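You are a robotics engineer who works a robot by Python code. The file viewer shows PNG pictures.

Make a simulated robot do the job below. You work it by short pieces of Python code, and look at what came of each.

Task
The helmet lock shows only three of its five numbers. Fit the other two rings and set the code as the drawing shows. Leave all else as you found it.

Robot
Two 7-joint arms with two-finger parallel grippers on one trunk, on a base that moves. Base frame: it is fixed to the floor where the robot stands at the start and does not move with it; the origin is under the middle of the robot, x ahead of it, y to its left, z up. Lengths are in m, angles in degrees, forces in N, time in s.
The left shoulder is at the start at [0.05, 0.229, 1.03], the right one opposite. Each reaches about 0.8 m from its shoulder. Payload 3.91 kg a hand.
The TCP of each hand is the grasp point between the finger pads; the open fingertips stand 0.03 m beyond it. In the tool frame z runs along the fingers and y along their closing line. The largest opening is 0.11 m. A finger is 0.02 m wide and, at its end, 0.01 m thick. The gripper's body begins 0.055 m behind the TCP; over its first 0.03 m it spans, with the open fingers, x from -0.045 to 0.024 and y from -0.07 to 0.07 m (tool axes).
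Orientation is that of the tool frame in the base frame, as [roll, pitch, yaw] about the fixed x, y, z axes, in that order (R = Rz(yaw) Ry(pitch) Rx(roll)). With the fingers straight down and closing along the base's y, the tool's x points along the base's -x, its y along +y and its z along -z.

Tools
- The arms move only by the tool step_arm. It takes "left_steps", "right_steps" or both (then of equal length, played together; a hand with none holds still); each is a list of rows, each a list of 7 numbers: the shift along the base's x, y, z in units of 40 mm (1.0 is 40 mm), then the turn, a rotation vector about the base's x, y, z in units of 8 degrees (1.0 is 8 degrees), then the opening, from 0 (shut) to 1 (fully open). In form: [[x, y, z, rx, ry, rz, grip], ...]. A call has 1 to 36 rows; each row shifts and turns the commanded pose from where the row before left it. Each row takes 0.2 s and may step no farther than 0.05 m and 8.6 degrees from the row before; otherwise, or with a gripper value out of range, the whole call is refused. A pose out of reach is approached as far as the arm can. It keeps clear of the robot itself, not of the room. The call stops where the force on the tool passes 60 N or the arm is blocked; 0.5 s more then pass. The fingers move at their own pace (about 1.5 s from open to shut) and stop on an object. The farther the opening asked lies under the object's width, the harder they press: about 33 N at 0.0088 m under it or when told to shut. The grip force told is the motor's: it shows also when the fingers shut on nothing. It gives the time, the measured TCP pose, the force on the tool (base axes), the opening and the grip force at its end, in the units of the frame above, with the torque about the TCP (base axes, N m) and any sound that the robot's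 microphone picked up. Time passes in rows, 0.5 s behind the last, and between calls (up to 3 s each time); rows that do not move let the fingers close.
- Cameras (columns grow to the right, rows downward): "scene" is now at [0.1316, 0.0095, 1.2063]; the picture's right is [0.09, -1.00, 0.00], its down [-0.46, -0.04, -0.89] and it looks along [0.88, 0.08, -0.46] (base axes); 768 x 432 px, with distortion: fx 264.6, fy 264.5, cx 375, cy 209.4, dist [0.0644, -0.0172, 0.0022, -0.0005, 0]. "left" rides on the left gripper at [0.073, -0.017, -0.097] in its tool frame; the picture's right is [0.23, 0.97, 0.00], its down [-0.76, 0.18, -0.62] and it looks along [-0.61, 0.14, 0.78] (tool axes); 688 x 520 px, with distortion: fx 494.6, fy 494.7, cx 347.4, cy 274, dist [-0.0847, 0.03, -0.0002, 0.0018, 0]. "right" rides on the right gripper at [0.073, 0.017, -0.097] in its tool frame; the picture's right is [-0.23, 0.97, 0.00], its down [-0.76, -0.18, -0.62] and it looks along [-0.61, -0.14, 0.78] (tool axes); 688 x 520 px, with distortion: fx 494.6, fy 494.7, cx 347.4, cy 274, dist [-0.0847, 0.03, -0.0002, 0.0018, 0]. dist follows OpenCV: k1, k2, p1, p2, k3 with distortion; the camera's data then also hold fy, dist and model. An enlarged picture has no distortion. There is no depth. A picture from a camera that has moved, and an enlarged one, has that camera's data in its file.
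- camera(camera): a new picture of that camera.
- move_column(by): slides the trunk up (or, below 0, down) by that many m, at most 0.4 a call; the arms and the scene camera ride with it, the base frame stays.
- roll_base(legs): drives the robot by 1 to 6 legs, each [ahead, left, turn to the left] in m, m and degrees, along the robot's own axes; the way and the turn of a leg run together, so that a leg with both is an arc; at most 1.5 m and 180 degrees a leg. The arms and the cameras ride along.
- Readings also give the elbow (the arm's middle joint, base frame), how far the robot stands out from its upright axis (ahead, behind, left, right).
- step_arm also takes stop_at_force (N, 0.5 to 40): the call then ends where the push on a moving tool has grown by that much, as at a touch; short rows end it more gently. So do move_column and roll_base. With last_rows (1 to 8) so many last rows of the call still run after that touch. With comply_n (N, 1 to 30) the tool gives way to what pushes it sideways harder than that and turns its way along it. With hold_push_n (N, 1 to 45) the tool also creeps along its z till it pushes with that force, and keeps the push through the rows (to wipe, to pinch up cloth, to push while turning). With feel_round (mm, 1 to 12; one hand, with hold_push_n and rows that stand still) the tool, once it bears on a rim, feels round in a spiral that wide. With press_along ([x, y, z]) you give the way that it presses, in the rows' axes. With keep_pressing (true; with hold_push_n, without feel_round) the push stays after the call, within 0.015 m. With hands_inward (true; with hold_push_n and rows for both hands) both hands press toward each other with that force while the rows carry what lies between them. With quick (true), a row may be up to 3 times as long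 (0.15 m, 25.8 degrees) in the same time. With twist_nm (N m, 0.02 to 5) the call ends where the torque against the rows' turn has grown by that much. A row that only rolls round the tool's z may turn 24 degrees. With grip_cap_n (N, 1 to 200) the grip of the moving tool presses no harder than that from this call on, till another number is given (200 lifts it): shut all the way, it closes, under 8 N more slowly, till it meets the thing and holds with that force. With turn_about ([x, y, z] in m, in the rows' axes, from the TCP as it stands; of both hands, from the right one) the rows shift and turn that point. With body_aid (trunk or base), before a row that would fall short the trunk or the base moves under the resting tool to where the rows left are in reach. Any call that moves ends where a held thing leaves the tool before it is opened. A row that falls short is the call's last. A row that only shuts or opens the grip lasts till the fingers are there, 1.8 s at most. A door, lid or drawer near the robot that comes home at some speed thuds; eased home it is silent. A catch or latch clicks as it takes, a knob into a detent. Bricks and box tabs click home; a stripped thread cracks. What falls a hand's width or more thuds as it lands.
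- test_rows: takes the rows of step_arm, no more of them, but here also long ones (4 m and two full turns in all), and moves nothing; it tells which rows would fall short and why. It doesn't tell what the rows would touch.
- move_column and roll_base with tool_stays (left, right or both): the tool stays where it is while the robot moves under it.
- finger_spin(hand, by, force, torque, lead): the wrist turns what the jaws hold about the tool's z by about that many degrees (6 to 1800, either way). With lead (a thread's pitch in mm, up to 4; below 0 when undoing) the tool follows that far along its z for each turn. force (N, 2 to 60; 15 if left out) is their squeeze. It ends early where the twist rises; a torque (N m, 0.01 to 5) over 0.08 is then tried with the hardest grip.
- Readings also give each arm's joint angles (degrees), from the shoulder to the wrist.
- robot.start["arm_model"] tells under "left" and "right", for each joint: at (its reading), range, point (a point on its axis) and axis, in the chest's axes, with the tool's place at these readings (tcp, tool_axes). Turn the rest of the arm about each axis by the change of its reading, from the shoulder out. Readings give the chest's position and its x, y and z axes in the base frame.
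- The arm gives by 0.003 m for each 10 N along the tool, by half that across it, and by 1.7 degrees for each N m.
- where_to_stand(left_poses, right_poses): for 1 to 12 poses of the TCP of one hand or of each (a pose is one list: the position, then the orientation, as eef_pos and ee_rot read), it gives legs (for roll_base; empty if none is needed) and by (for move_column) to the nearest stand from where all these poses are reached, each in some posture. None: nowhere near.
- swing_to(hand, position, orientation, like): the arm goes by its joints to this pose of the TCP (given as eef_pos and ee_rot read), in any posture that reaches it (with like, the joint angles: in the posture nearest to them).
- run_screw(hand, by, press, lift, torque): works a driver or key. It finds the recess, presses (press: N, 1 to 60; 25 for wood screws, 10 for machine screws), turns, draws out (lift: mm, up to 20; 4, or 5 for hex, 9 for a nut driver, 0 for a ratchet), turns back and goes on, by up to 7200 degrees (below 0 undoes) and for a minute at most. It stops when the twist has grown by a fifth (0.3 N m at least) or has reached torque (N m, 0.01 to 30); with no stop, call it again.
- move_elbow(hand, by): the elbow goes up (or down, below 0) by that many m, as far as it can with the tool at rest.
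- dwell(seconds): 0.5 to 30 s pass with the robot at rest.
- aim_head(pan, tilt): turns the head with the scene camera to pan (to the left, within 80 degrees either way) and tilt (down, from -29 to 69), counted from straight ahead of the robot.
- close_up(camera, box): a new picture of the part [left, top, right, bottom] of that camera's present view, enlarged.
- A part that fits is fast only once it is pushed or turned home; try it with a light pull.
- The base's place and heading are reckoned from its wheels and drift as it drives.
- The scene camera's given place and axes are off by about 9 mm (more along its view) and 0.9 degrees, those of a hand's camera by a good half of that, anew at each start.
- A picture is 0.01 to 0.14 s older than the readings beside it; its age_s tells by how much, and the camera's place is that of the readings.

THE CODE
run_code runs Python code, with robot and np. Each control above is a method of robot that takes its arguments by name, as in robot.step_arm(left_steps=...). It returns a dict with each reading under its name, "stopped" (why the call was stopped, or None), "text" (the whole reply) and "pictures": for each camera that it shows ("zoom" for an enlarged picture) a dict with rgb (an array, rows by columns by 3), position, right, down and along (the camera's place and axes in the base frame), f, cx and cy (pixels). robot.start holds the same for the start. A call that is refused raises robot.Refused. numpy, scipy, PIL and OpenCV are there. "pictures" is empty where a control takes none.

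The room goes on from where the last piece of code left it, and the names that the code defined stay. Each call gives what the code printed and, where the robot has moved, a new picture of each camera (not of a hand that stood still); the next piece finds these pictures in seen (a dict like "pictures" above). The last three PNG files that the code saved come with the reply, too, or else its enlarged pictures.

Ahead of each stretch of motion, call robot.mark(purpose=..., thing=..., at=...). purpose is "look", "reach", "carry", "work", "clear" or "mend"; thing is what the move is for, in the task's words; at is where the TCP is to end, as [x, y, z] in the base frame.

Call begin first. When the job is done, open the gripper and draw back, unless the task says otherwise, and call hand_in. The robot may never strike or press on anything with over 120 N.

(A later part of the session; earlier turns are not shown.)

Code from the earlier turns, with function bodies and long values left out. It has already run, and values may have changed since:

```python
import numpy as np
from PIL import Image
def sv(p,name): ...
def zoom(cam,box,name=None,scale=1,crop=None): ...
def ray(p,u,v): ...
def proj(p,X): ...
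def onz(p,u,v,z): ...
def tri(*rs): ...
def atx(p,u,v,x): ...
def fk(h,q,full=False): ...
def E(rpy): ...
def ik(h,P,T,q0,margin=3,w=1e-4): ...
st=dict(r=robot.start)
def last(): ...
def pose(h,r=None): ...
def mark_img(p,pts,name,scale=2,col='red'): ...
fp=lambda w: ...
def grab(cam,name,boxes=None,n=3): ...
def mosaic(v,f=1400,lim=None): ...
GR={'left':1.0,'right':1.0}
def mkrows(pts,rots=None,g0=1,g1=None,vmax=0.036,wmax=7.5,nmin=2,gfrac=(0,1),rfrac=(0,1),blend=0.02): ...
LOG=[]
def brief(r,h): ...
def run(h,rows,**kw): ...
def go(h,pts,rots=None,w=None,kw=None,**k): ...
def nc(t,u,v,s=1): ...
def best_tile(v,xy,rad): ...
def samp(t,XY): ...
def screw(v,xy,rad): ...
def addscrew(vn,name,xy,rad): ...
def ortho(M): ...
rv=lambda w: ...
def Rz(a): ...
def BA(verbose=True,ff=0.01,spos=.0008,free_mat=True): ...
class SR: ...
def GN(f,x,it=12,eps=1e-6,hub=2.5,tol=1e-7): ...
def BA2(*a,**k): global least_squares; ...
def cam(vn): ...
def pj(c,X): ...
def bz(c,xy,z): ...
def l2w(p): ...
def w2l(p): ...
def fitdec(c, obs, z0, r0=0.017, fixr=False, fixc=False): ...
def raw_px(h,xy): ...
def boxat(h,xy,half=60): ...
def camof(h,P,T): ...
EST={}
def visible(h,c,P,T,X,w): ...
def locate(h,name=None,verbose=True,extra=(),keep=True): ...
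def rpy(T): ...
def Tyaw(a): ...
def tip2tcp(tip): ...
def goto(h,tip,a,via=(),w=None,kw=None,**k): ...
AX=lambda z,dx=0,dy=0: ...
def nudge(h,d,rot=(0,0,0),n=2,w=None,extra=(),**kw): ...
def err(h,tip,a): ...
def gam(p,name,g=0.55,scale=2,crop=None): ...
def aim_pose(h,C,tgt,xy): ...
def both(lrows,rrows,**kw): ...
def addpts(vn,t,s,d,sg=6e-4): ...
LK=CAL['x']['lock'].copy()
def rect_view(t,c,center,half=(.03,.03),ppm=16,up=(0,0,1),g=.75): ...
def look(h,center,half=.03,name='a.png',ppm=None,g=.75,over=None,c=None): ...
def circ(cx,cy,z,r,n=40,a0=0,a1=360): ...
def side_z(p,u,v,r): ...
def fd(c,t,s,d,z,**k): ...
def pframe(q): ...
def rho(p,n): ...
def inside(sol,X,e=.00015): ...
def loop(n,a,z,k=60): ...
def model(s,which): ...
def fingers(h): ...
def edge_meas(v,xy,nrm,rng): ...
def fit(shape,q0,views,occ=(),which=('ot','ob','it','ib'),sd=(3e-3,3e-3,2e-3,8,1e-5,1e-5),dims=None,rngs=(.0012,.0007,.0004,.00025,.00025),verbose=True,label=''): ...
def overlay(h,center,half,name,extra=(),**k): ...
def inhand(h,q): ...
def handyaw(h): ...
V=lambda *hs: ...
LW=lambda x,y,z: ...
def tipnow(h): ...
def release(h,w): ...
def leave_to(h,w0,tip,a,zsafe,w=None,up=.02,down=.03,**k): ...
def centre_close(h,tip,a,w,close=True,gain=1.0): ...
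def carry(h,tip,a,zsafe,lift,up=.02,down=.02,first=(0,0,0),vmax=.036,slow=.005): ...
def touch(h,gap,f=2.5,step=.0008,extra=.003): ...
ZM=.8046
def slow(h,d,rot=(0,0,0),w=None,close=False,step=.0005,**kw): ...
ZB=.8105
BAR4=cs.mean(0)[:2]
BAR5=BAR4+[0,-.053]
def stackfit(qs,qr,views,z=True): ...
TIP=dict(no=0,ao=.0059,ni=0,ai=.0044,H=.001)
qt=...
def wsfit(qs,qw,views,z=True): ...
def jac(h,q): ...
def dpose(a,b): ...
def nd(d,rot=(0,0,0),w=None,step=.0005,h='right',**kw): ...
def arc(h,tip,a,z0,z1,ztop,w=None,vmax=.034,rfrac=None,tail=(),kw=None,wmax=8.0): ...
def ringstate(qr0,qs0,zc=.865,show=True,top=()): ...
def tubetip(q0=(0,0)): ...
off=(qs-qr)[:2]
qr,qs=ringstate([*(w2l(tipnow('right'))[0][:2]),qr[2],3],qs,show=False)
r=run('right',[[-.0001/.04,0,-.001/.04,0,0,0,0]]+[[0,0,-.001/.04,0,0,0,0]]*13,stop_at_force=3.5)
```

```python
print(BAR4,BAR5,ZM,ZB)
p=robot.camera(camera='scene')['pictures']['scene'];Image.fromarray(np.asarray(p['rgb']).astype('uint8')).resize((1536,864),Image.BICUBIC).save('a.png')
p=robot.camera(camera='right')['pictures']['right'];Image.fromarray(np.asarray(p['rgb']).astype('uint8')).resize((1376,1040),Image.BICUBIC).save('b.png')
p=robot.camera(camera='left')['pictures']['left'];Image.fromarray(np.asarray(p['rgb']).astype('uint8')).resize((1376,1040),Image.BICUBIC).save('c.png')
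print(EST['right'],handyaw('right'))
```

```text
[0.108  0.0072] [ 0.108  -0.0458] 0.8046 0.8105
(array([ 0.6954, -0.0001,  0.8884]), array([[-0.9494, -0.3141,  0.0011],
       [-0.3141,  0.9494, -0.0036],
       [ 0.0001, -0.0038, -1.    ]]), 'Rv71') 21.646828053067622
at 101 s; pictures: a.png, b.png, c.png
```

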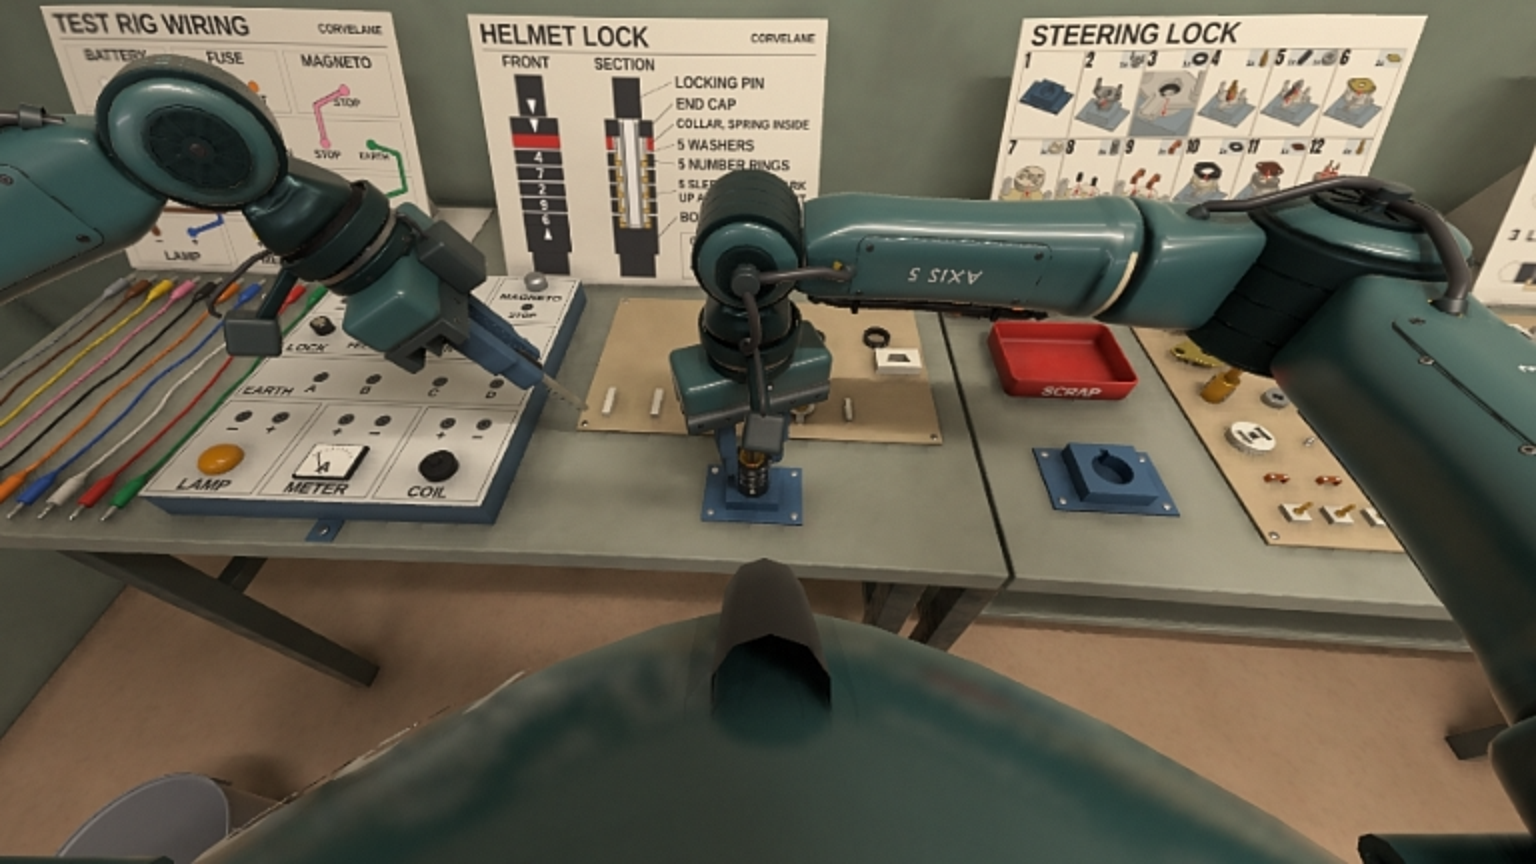

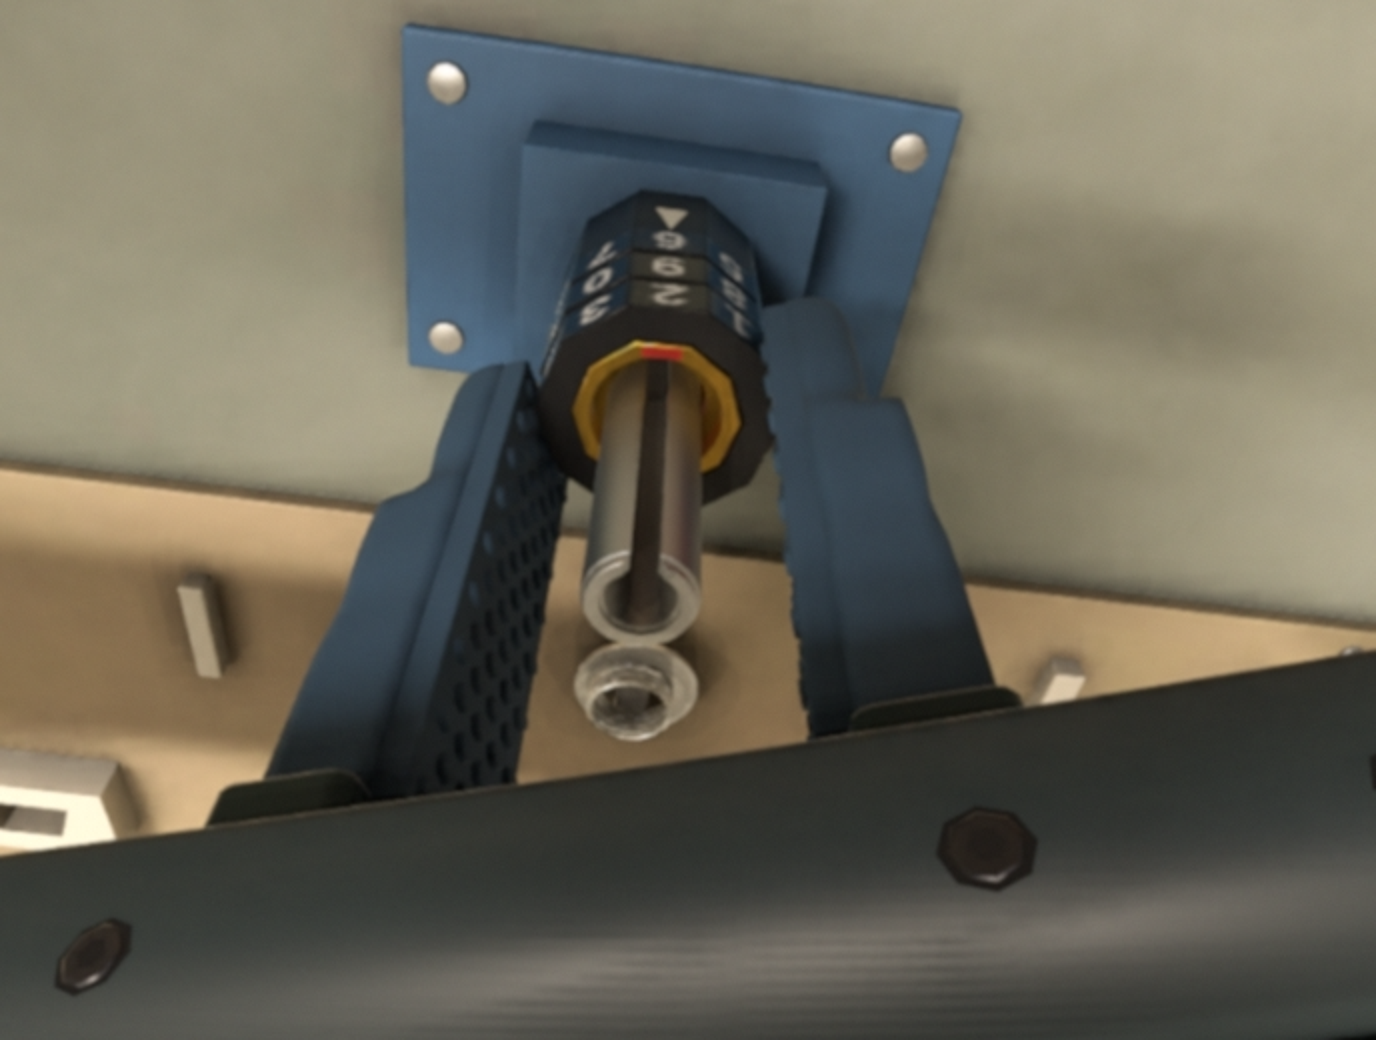

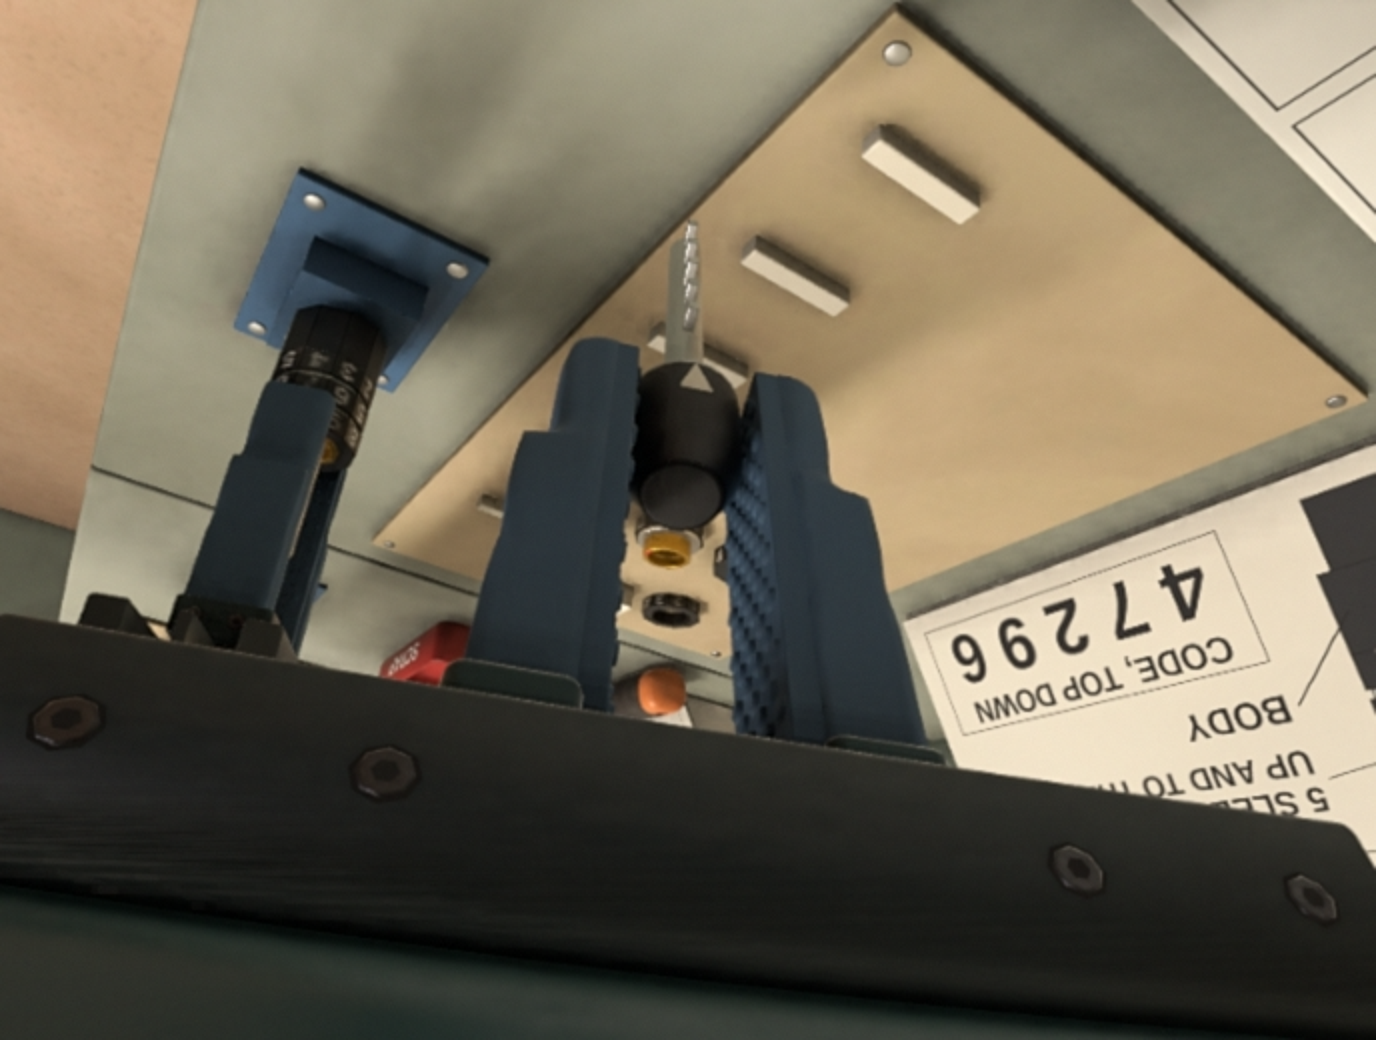

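```python
tgt=LW(.1102,-.0462,.8098)
robot.mark(purpose='clear',thing='number ring (2)',at=list(map(float,tip2tcp(AX(.912)))))
release('right',.043)
robot.mark(purpose='reach',thing='washer with sleeve 2',at=list(map(float,tip2tcp(tgt))))
r=arc('right',tgt,0,.905,.835,(.935,.90),tail=(.003,.0015))
v=locate('right');vL=locate('left')
c=LW(.110,-.046,.815)
look('right',c,.028,None);look('left',c,.028,None)
qs,qw=wsfit([.1112,-.0451,.820,3.7],[.110,-.046],V('right'))
print(inhand('right',qw),inhand('right',qs))
overlay('right',c,.028,'a.png');look('left',AX(.86),.03,'b.png')
```

```text
right pos [0.695  0.0004 0.8872] rot [-179.7, 0.0, -161.7] F [0.7, 0.5, -0.3] M [0.01, 0.02, -0.01] open 0.0432 gf 0.1 stop None t 101.5 chest z 1.0966
   > right joints allow a turn about the tool's z of: [290.0, -60.0]
right pos [ 0.8034 -0.0531  0.8374] rot [-179.9, 0.1, 176.7] F [0.5, 0.4, -0.6] M [0.02, -0.01, 0.0] open 0.0432 gf 0.0 stop None t 104.6 chest z 1.0966
   > right joints allow a turn about the tool's z of: [300.0, -60.0]
Rv73 P [ 0.8036 -0.0531  0.8381] tip(lock,mm) [110.78 -45.36 808.08] rpy [180.09   0.03 176.66] [] cost 1.2 sd mm [0.57 0.57 0.57]
Lv74 P [0.733  0.1958 0.9592] tip(lock,mm) [ 30.81 187.02 932.15] rpy [179.86  25.82 108.96] ['sNR', 'sNL', 'sFL', 'mNR', 'mNL', 'mFL'] cost 3.0 sd mm [0.15 0.13 0.15]
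sleeve xyz mm [110.43 -44.57 820.43] yaw 3.78 tilt [-0. -0.] {} n [143] med 0.039 mm, in 0.95
washer xyz mm [109.84 -45.47 812.45] yaw -0.00 tilt [-0.  0.] {} n [64] med 0.113 mm, in 0.44
(array([ 0.94, -0.12, -4.37]), -0.0) (array([  0.34,   0.77, -12.35]), 3.78)
at 105 s; pictures: scene, right, a.png, b.png
```

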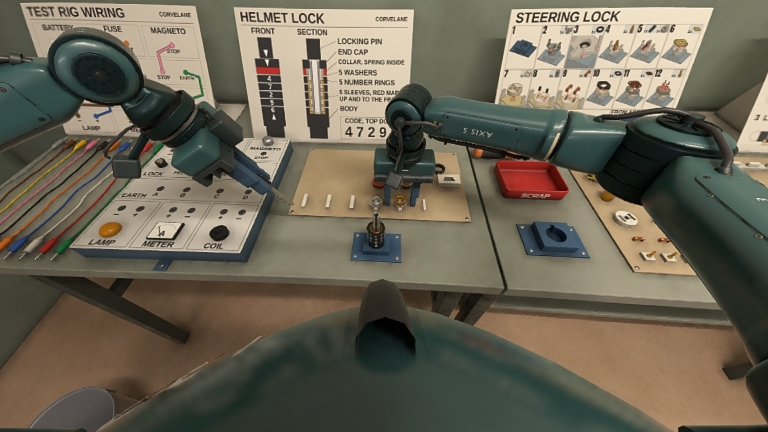

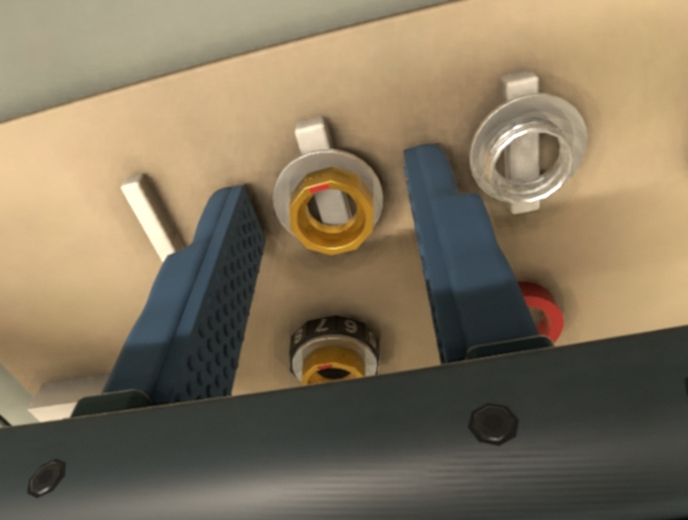

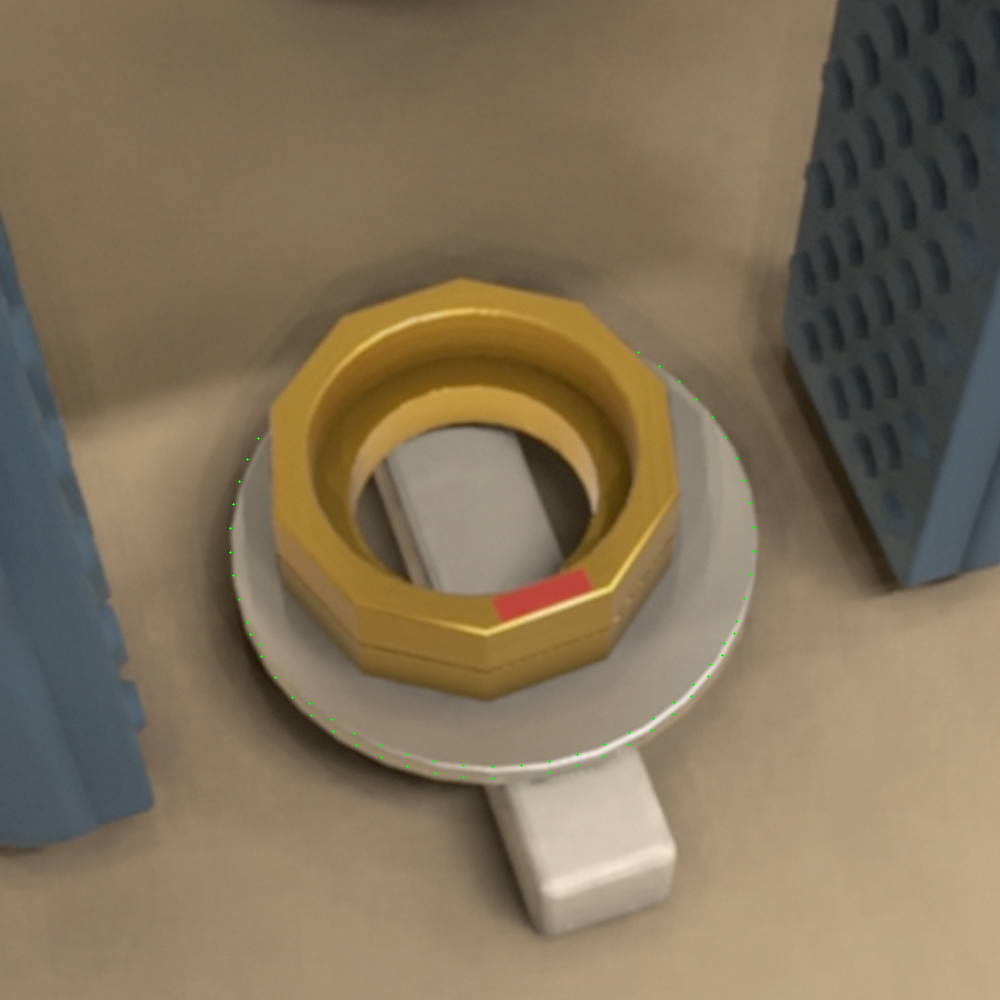

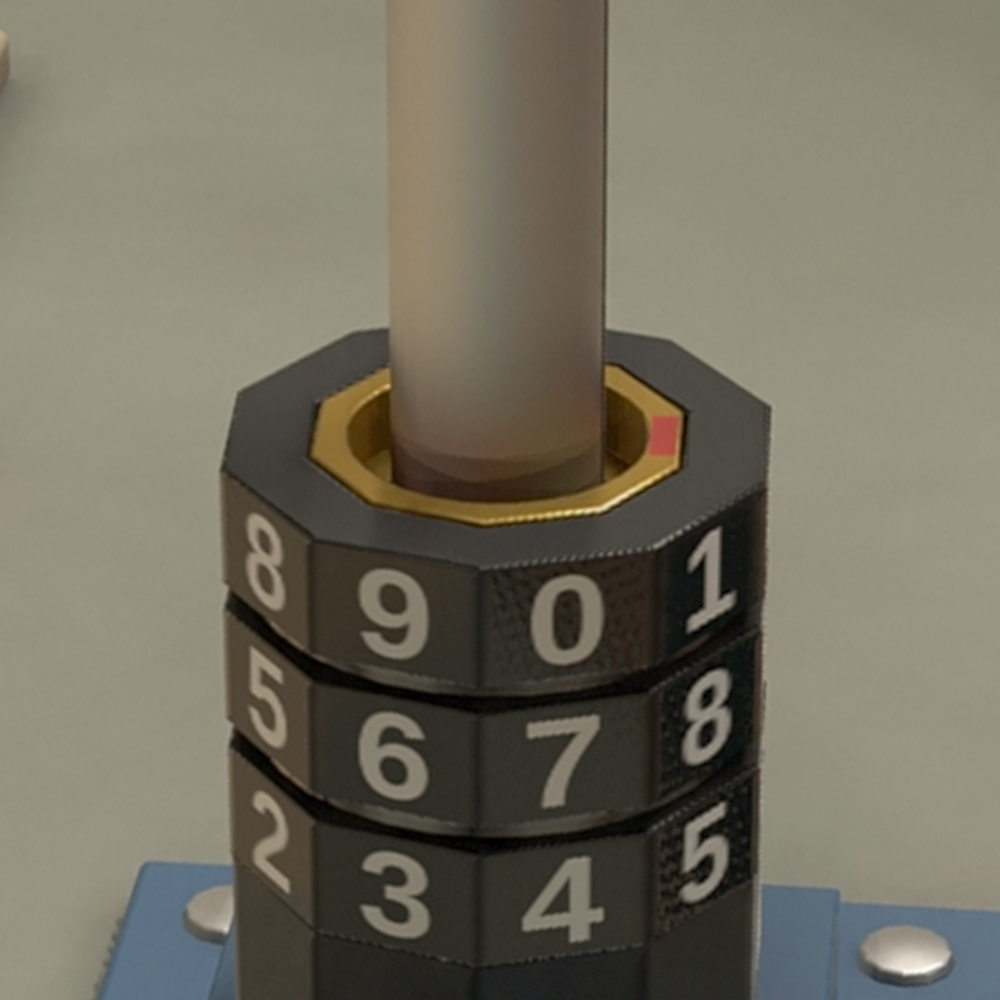

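```python
robot.mark(purpose='reach',thing='washer with sleeve 2',at=list(map(float,EST['right'][0])))
r=run('right',[[0,0,0,0,0,0,0]],grip_cap_n=7)
v=locate('right');look('right',c,.028,None)
qs,qw=wsfit(qs,qw,V('right'))
print(inhand('right',qw),inhand('right',qs))
overlay('right',c,.028,'a.png')
```

```text
right pos [ 0.8034 -0.053   0.8379] rot [-179.9, 0.1, 176.7] F [-0.7, 0.5, -0.7] M [0.01, 0.03, 0.02] open 0.0293 gf 4.2 stop None t 105.7 chest z 1.0966
   > right joints allow a turn about the tool's z of: [300.0, -60.0]
Rv75 P [ 0.8036 -0.053   0.8386] tip(lock,mm) [110.77 -45.27 808.58] rpy [180.09   0.03 176.67] [] cost 1.2 sd mm [0.57 0.57 0.57]
sleeve xyz mm [110.44 -44.53 820.73] yaw 3.73 tilt [-0. -0.] {} n [140] med 0.031 mm, in 0.99
washer xyz mm [109.82 -45.13 812.74] yaw 0.00 tilt [-0.  0.] {} n [47] med 0.108 mm, in 0.45
(array([ 0.95,  0.13, -4.16]), -0.01) (array([  0.32,   0.72, -12.15]), 3.73)
at 106 s; pictures: scene, right, a.png
```

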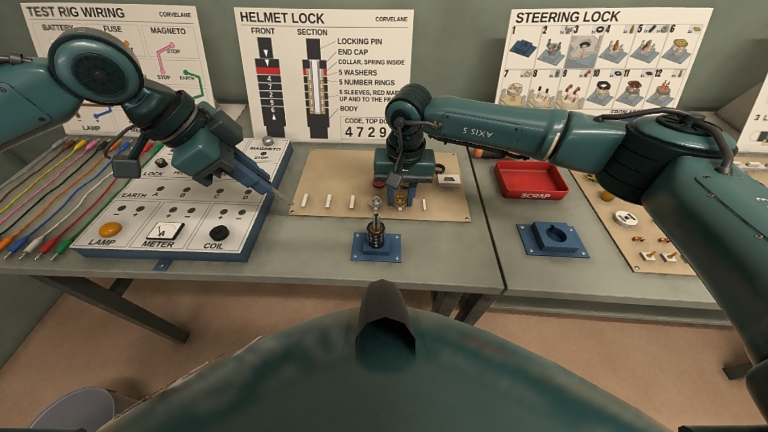

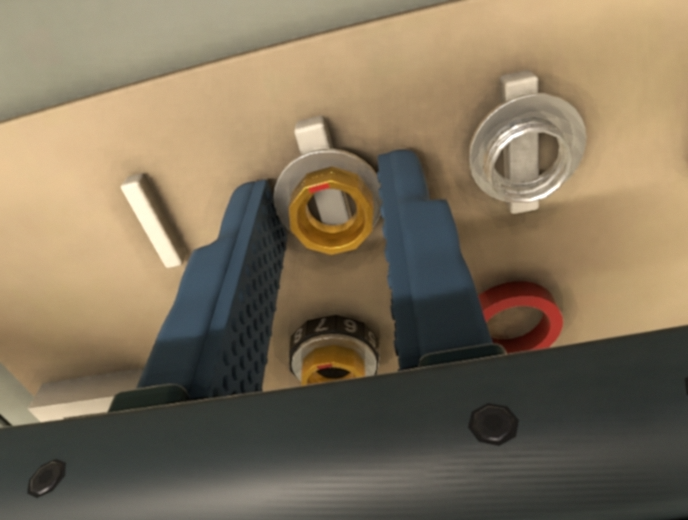

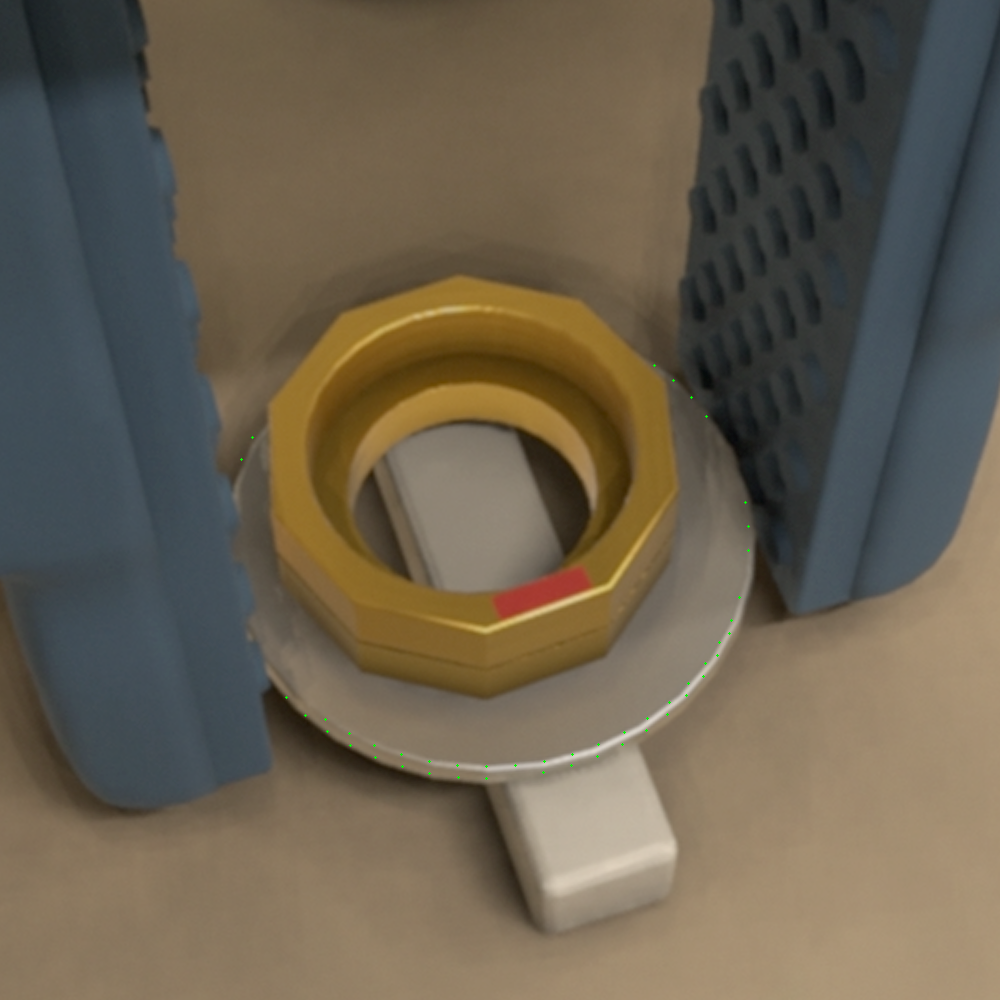

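```python
IH_s=inhand('right',qs);IH_w=inhand('right',qw)
tgt=AX(.9022,.00017,-.00044)
robot.mark(purpose='carry',thing='washer with sleeve 2',at=list(map(float,tip2tcp(AX(.865)))))
r=arc('right',tgt,0,.83,.912,(.925,.93),vmax=.024,tail=(.002,.001),kw=dict(grip_cap_n=15))
def from_hand(ih,h='right'):
    P,T=EST[h][:2];o=P+T@(np.array(ih[0])/1000+[0,0,.03]);return np.r_[w2l(o)[0],handyaw(h)+ih[1]]
v=locate('right');vL=locate('left');c=AX(.907)
look('right',c,.028,None);look('left',c,.028,None)
qs=from_hand(IH_s);qw=from_hand(IH_w);print(qs,qw)
qs,qw=wsfit(qs,qw,V('right','left'))
print(inhand('right',qw),inhand('right',qs))
overlay('right',c,.028,'a.png');overlay('left',c,.028,'b.png')
```

```text
right pos [ 0.6963 -0.003   0.9334] rot [179.6, 0.0, 176.8] F [-0.1, -0.1, 0.1] M [-0.03, -0.01, -0.02] open 0.0283 gf 14.5 stop None t 109.1 chest z 1.0966
   > right joints allow a turn about the tool's z of: [260.0, -80.0]
Rv76 P [ 0.6961 -0.0032  0.9335] tip(lock,mm) [  0.54  -1.62 903.52] rpy [179.7   -0.04 176.69] ['sNR', 'sFR', 'sFL', 'mNR'] cost 3.0 sd mm [0.16 0.12 0.12]
Lv77 P [0.733  0.1959 0.9592] tip(lock,mm) [ 30.8  187.06 932.15] rpy [179.85  25.82 108.96] ['sNR', 'sNL', 'sFL', 'mNL', 'mFL'] cost 2.8 sd mm [0.15 0.15 0.16]
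[ 0.0002 -0.001   0.9157  3.764 ] [-0.0004 -0.0015  0.9077  0.024 ]
sleeve xyz mm [  0.24  -0.97 915.63] yaw 5.11 tilt [0. 0.] {} n [144, 8] med 0.047 mm, in 0.80
washer xyz mm [ -0.6   -1.59 907.69] yaw 0.00 tilt [0. 0.] {} n [41, 22] med 0.068 mm, in 0.68
(array([ 1.14,  0.04, -4.18]), -0.03) (array([  0.31,   0.71, -12.11]), 5.08)
at 109 s; pictures: scene, right, a.png, b.png
```

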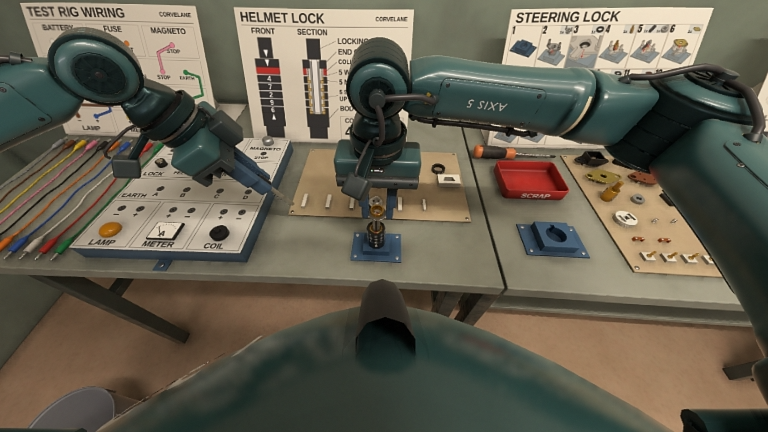

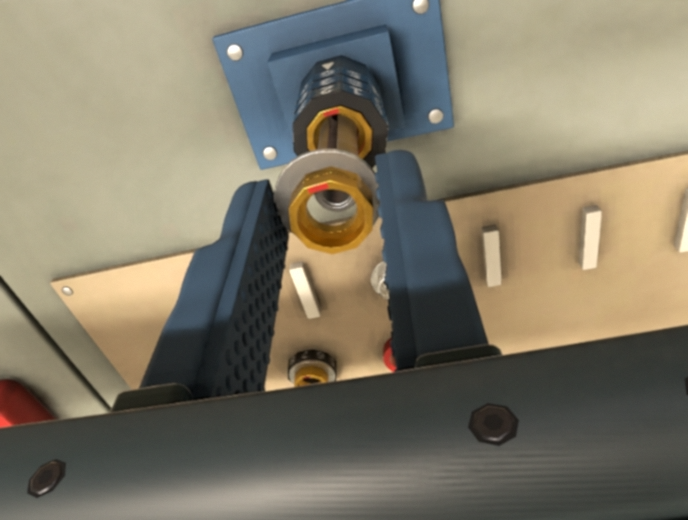

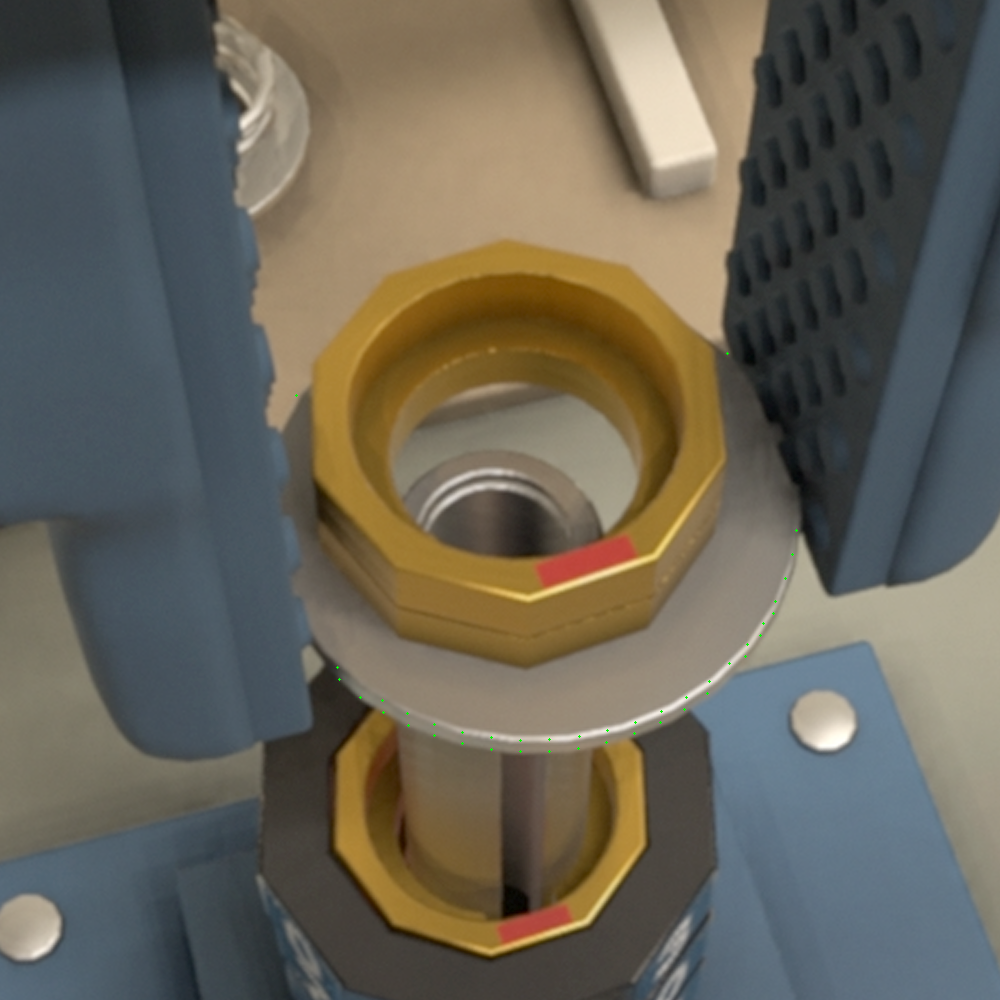

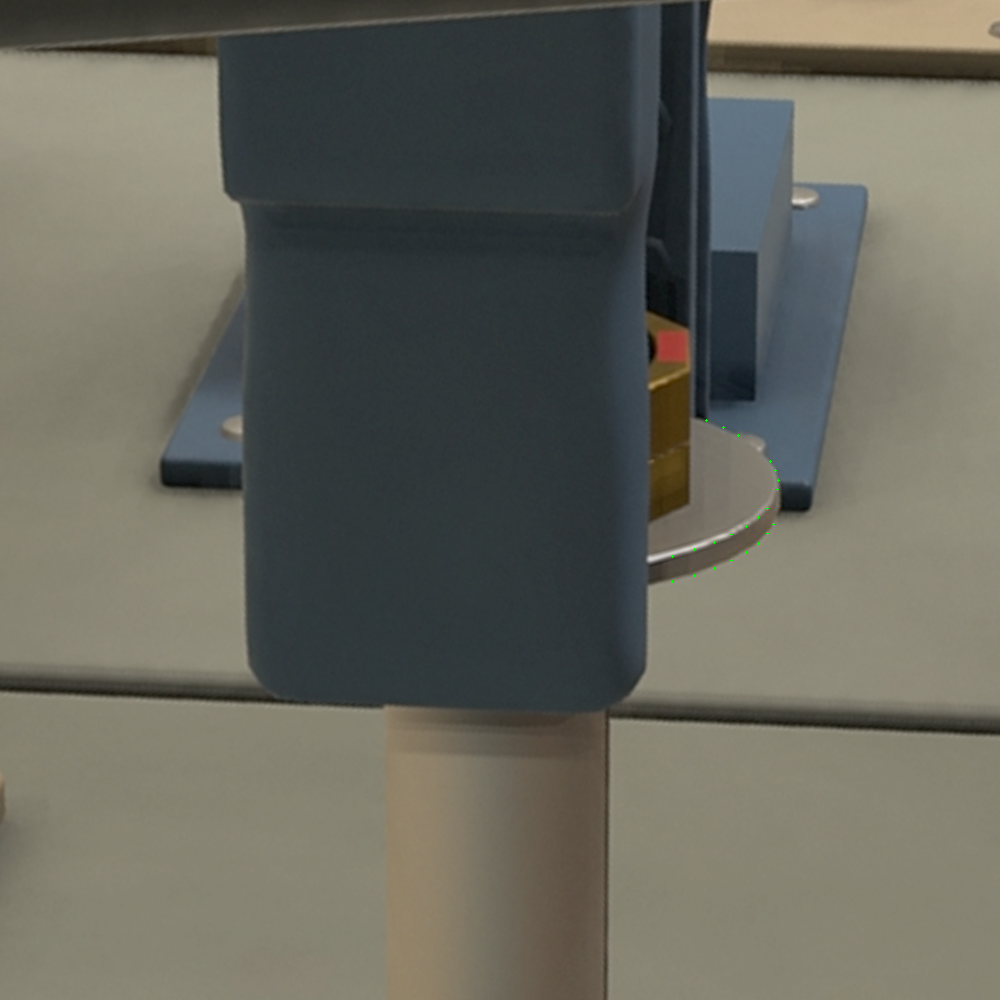

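```python
IH_s=inhand('right',qs);IH_w=inhand('right',qw)
def l2v(d): return l2w(np.r_[d[0],d[1],0])[0]-l2w([0,0,0])[0]+np.r_[0,0,d[2] if len(d)>2 else 0]
def wstate(zc=.907,show=True,tube=True):
    global qs,qw,qt
    v=locate('right');vL=locate('left');c=AX(zc)
    look('right',c,.028,None);look('left',c,.028,None)
    qs=from_hand(IH_s);qw=from_hand(IH_w)
    qs,qw=wsfit(qs,qw,V('right','left'))
    print(inhand('right',qw),inhand('right',qs))
    if tube: qt=fit(TIP,[-.00015,.00028,.9028,0],V('right'),occ=[('sleeve',qs),('washer',qw)],which=('ot','it'),sd=(1e-3,1e-3,1e-5,1e-3),rngs=(.0006,.0004,.0003,.0002),label='tube tip')
    if show: overlay('right',c,.028,'a.png');look('left',c,.028,'b.png')
r=slow('right',l2v([-.00035,.0012]),rot=(0,0,-1.5))
wstate()
```

```text
nudge mm [-0.28  1.22  0.  ] [ 0.   0.  -1.5]
right pos [ 0.6957 -0.0015  0.9329] rot [179.7, -0.1, 175.1] F [-0.7, -0.6, -0.4] M [0.03, -0.03, -0.01] open 0.0283 gf 13.9 stop None t 109.9 chest z 1.0966
   > right joints allow a turn about the tool's z of: [260.0, -80.0]
Rv78 P [ 0.696  -0.0022  0.9333] tip(lock,mm) [  0.46  -0.69 903.29] rpy [179.74  -0.02 175.16] ['sNR', 'sFR', 'sFL', 'mNR'] cost 1.7 sd mm [0.16 0.12 0.12]
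Lv79 P [0.733  0.1959 0.9591] tip(lock,mm) [ 30.86 187.03 932.15] rpy [179.86  25.82 108.96] ['sNR', 'sNL', 'sFL', 'mNR', 'mNL', 'mFL'] cost 2.6 sd mm [0.15 0.13 0.15]
sleeve xyz mm [  0.31  -0.06 915.19] yaw 3.79 tilt [0. 0.] {} n [144, 11] med 0.048 mm, in 0.80
washer xyz mm [ -0.64  -0.55 907.51] yaw 0.00 tilt [0. 0.] {} n [43, 25] med 0.077 mm, in 0.57
(array([ 1.1 ,  0.13, -4.22]), 1.5) (array([  0.16,   0.67, -11.9 ]), 5.29)
tube tip xyz mm [ -0.08   0.4  902.8 ] yaw -0.00 tilt [-0. -0.] {} n [59] med 0.071 mm, in 0.75
at 110 s; pictures: scene, a.png, b.png
```

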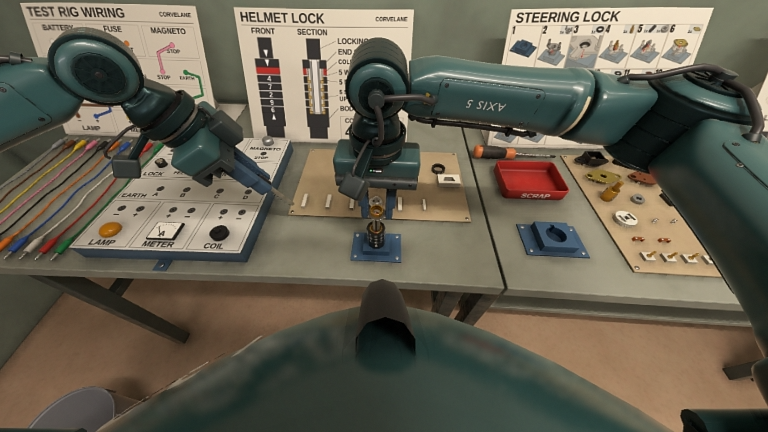

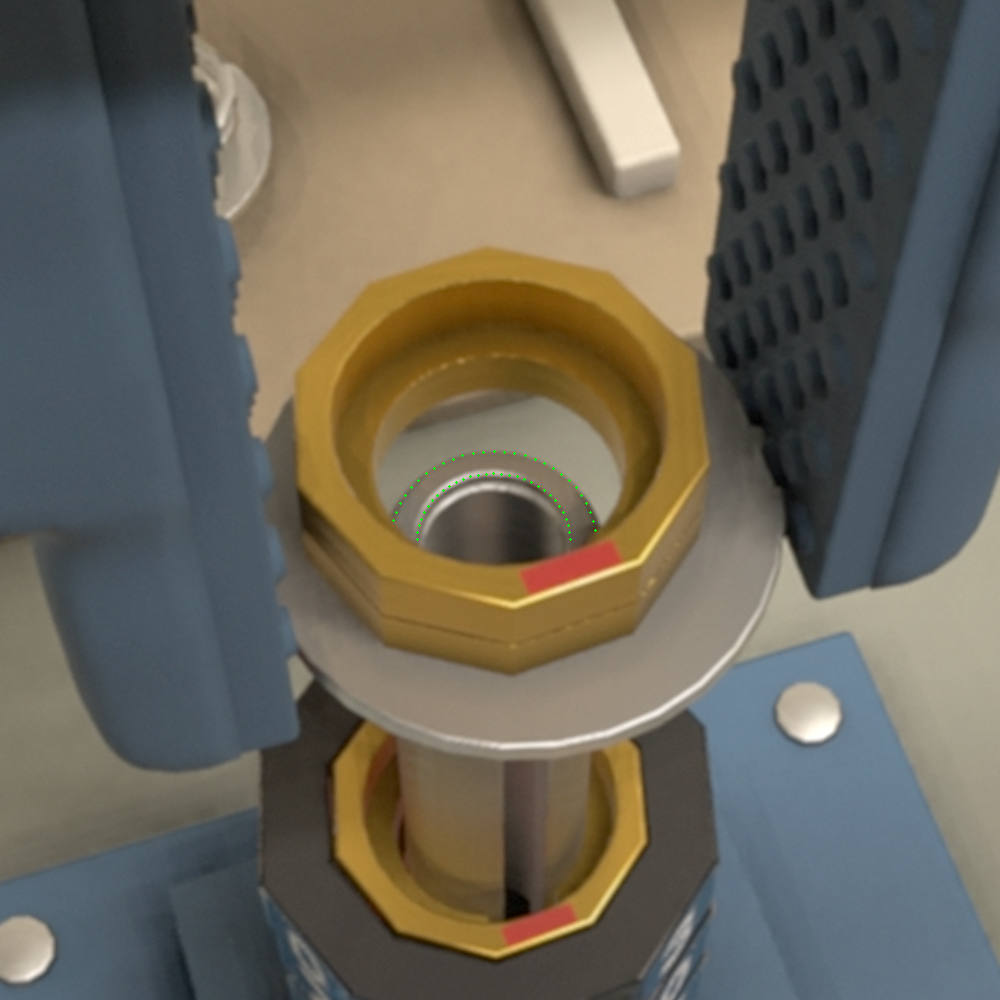

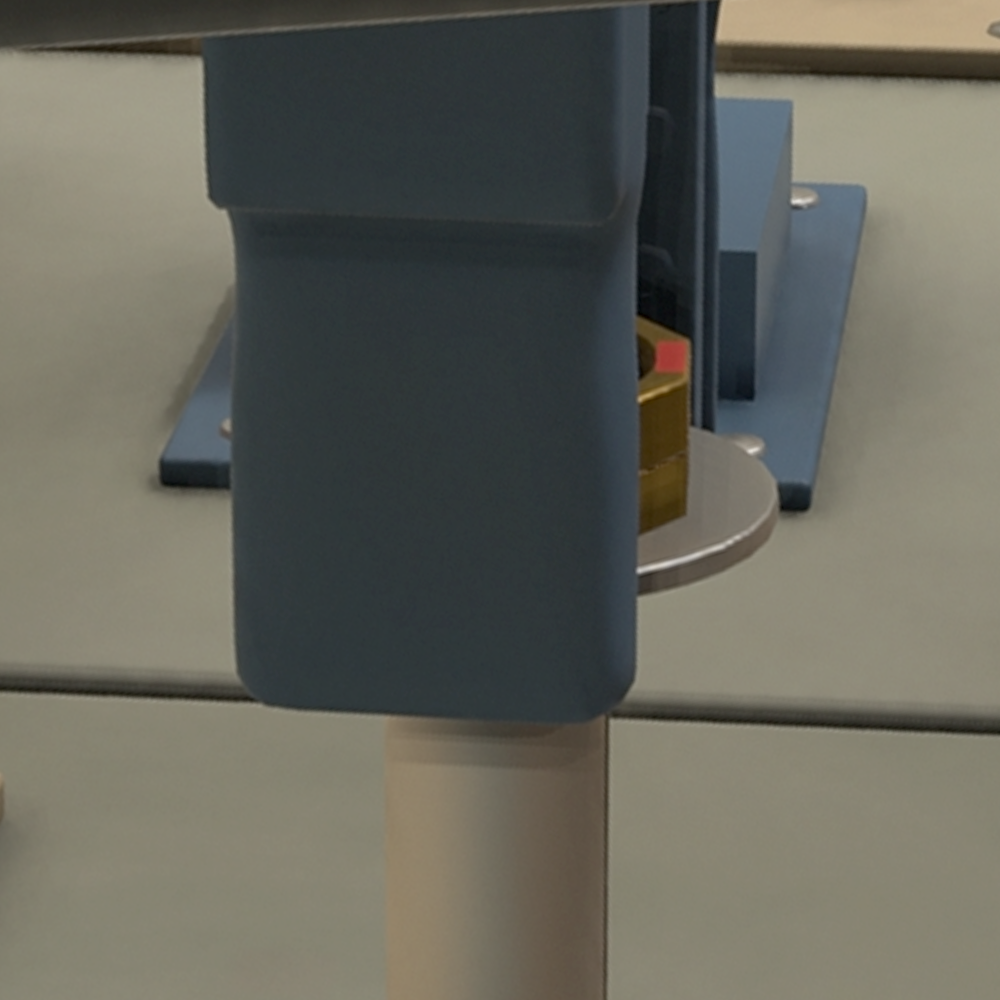

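```python
g=GR['right']
r=run('right',[[0,0,-.001/.04,0,0,0,g]]*8,stop_at_force=3.5)
wstate(.901)
```

```text
right pos [ 0.694  -0.0003  0.9244] rot [179.7, -0.1, 175.1] F [0.6, 0.7, -0.5] M [0.01, 0.0, -0.03] open 0.0283 gf 14.5 stop None t 111.8 chest z 1.0966
   > right joints allow a turn about the tool's z of: [260.0, -80.0]
Rv80 P [ 0.6948 -0.0011  0.925 ] tip(lock,mm) [ -0.82   0.41 895.  ] rpy [179.77  -0.05 175.18] ['sNR', 'sFR', 'sFL', 'mNR'] cost 3.5 sd mm [0.15 0.11 0.12]
Lv81 P [0.733  0.1958 0.9591] tip(lock,mm) [ 30.84 187.02 932.14] rpy [179.86  25.82 108.96] ['sNR', 'sNL', 'sFL', 'mNR', 'mNL', 'mFR', 'mFL'] cost 2.5 sd mm [0.13 0.12 0.14]
sleeve xyz mm [ -0.44   0.69 907.05] yaw 3.96 tilt [0. 0.] {} n [143, 8] med 0.050 mm, in 0.78
washer xyz mm [ -1.92   0.55 899.18] yaw 0.00 tilt [0. 0.] {} n [43, 26] med 0.061 mm, in 0.62
(array([ 1.1 ,  0.12, -4.17]), 1.48) (array([ -0.36,   0.33, -12.04]), 5.44)
tube tip xyz mm [ -0.01   0.48 902.8 ] yaw -0.00 tilt [0. 0.] {} n [109] med 0.060 mm, in 0.80
at 112 s; pictures: scene, right, a.png, b.png
```

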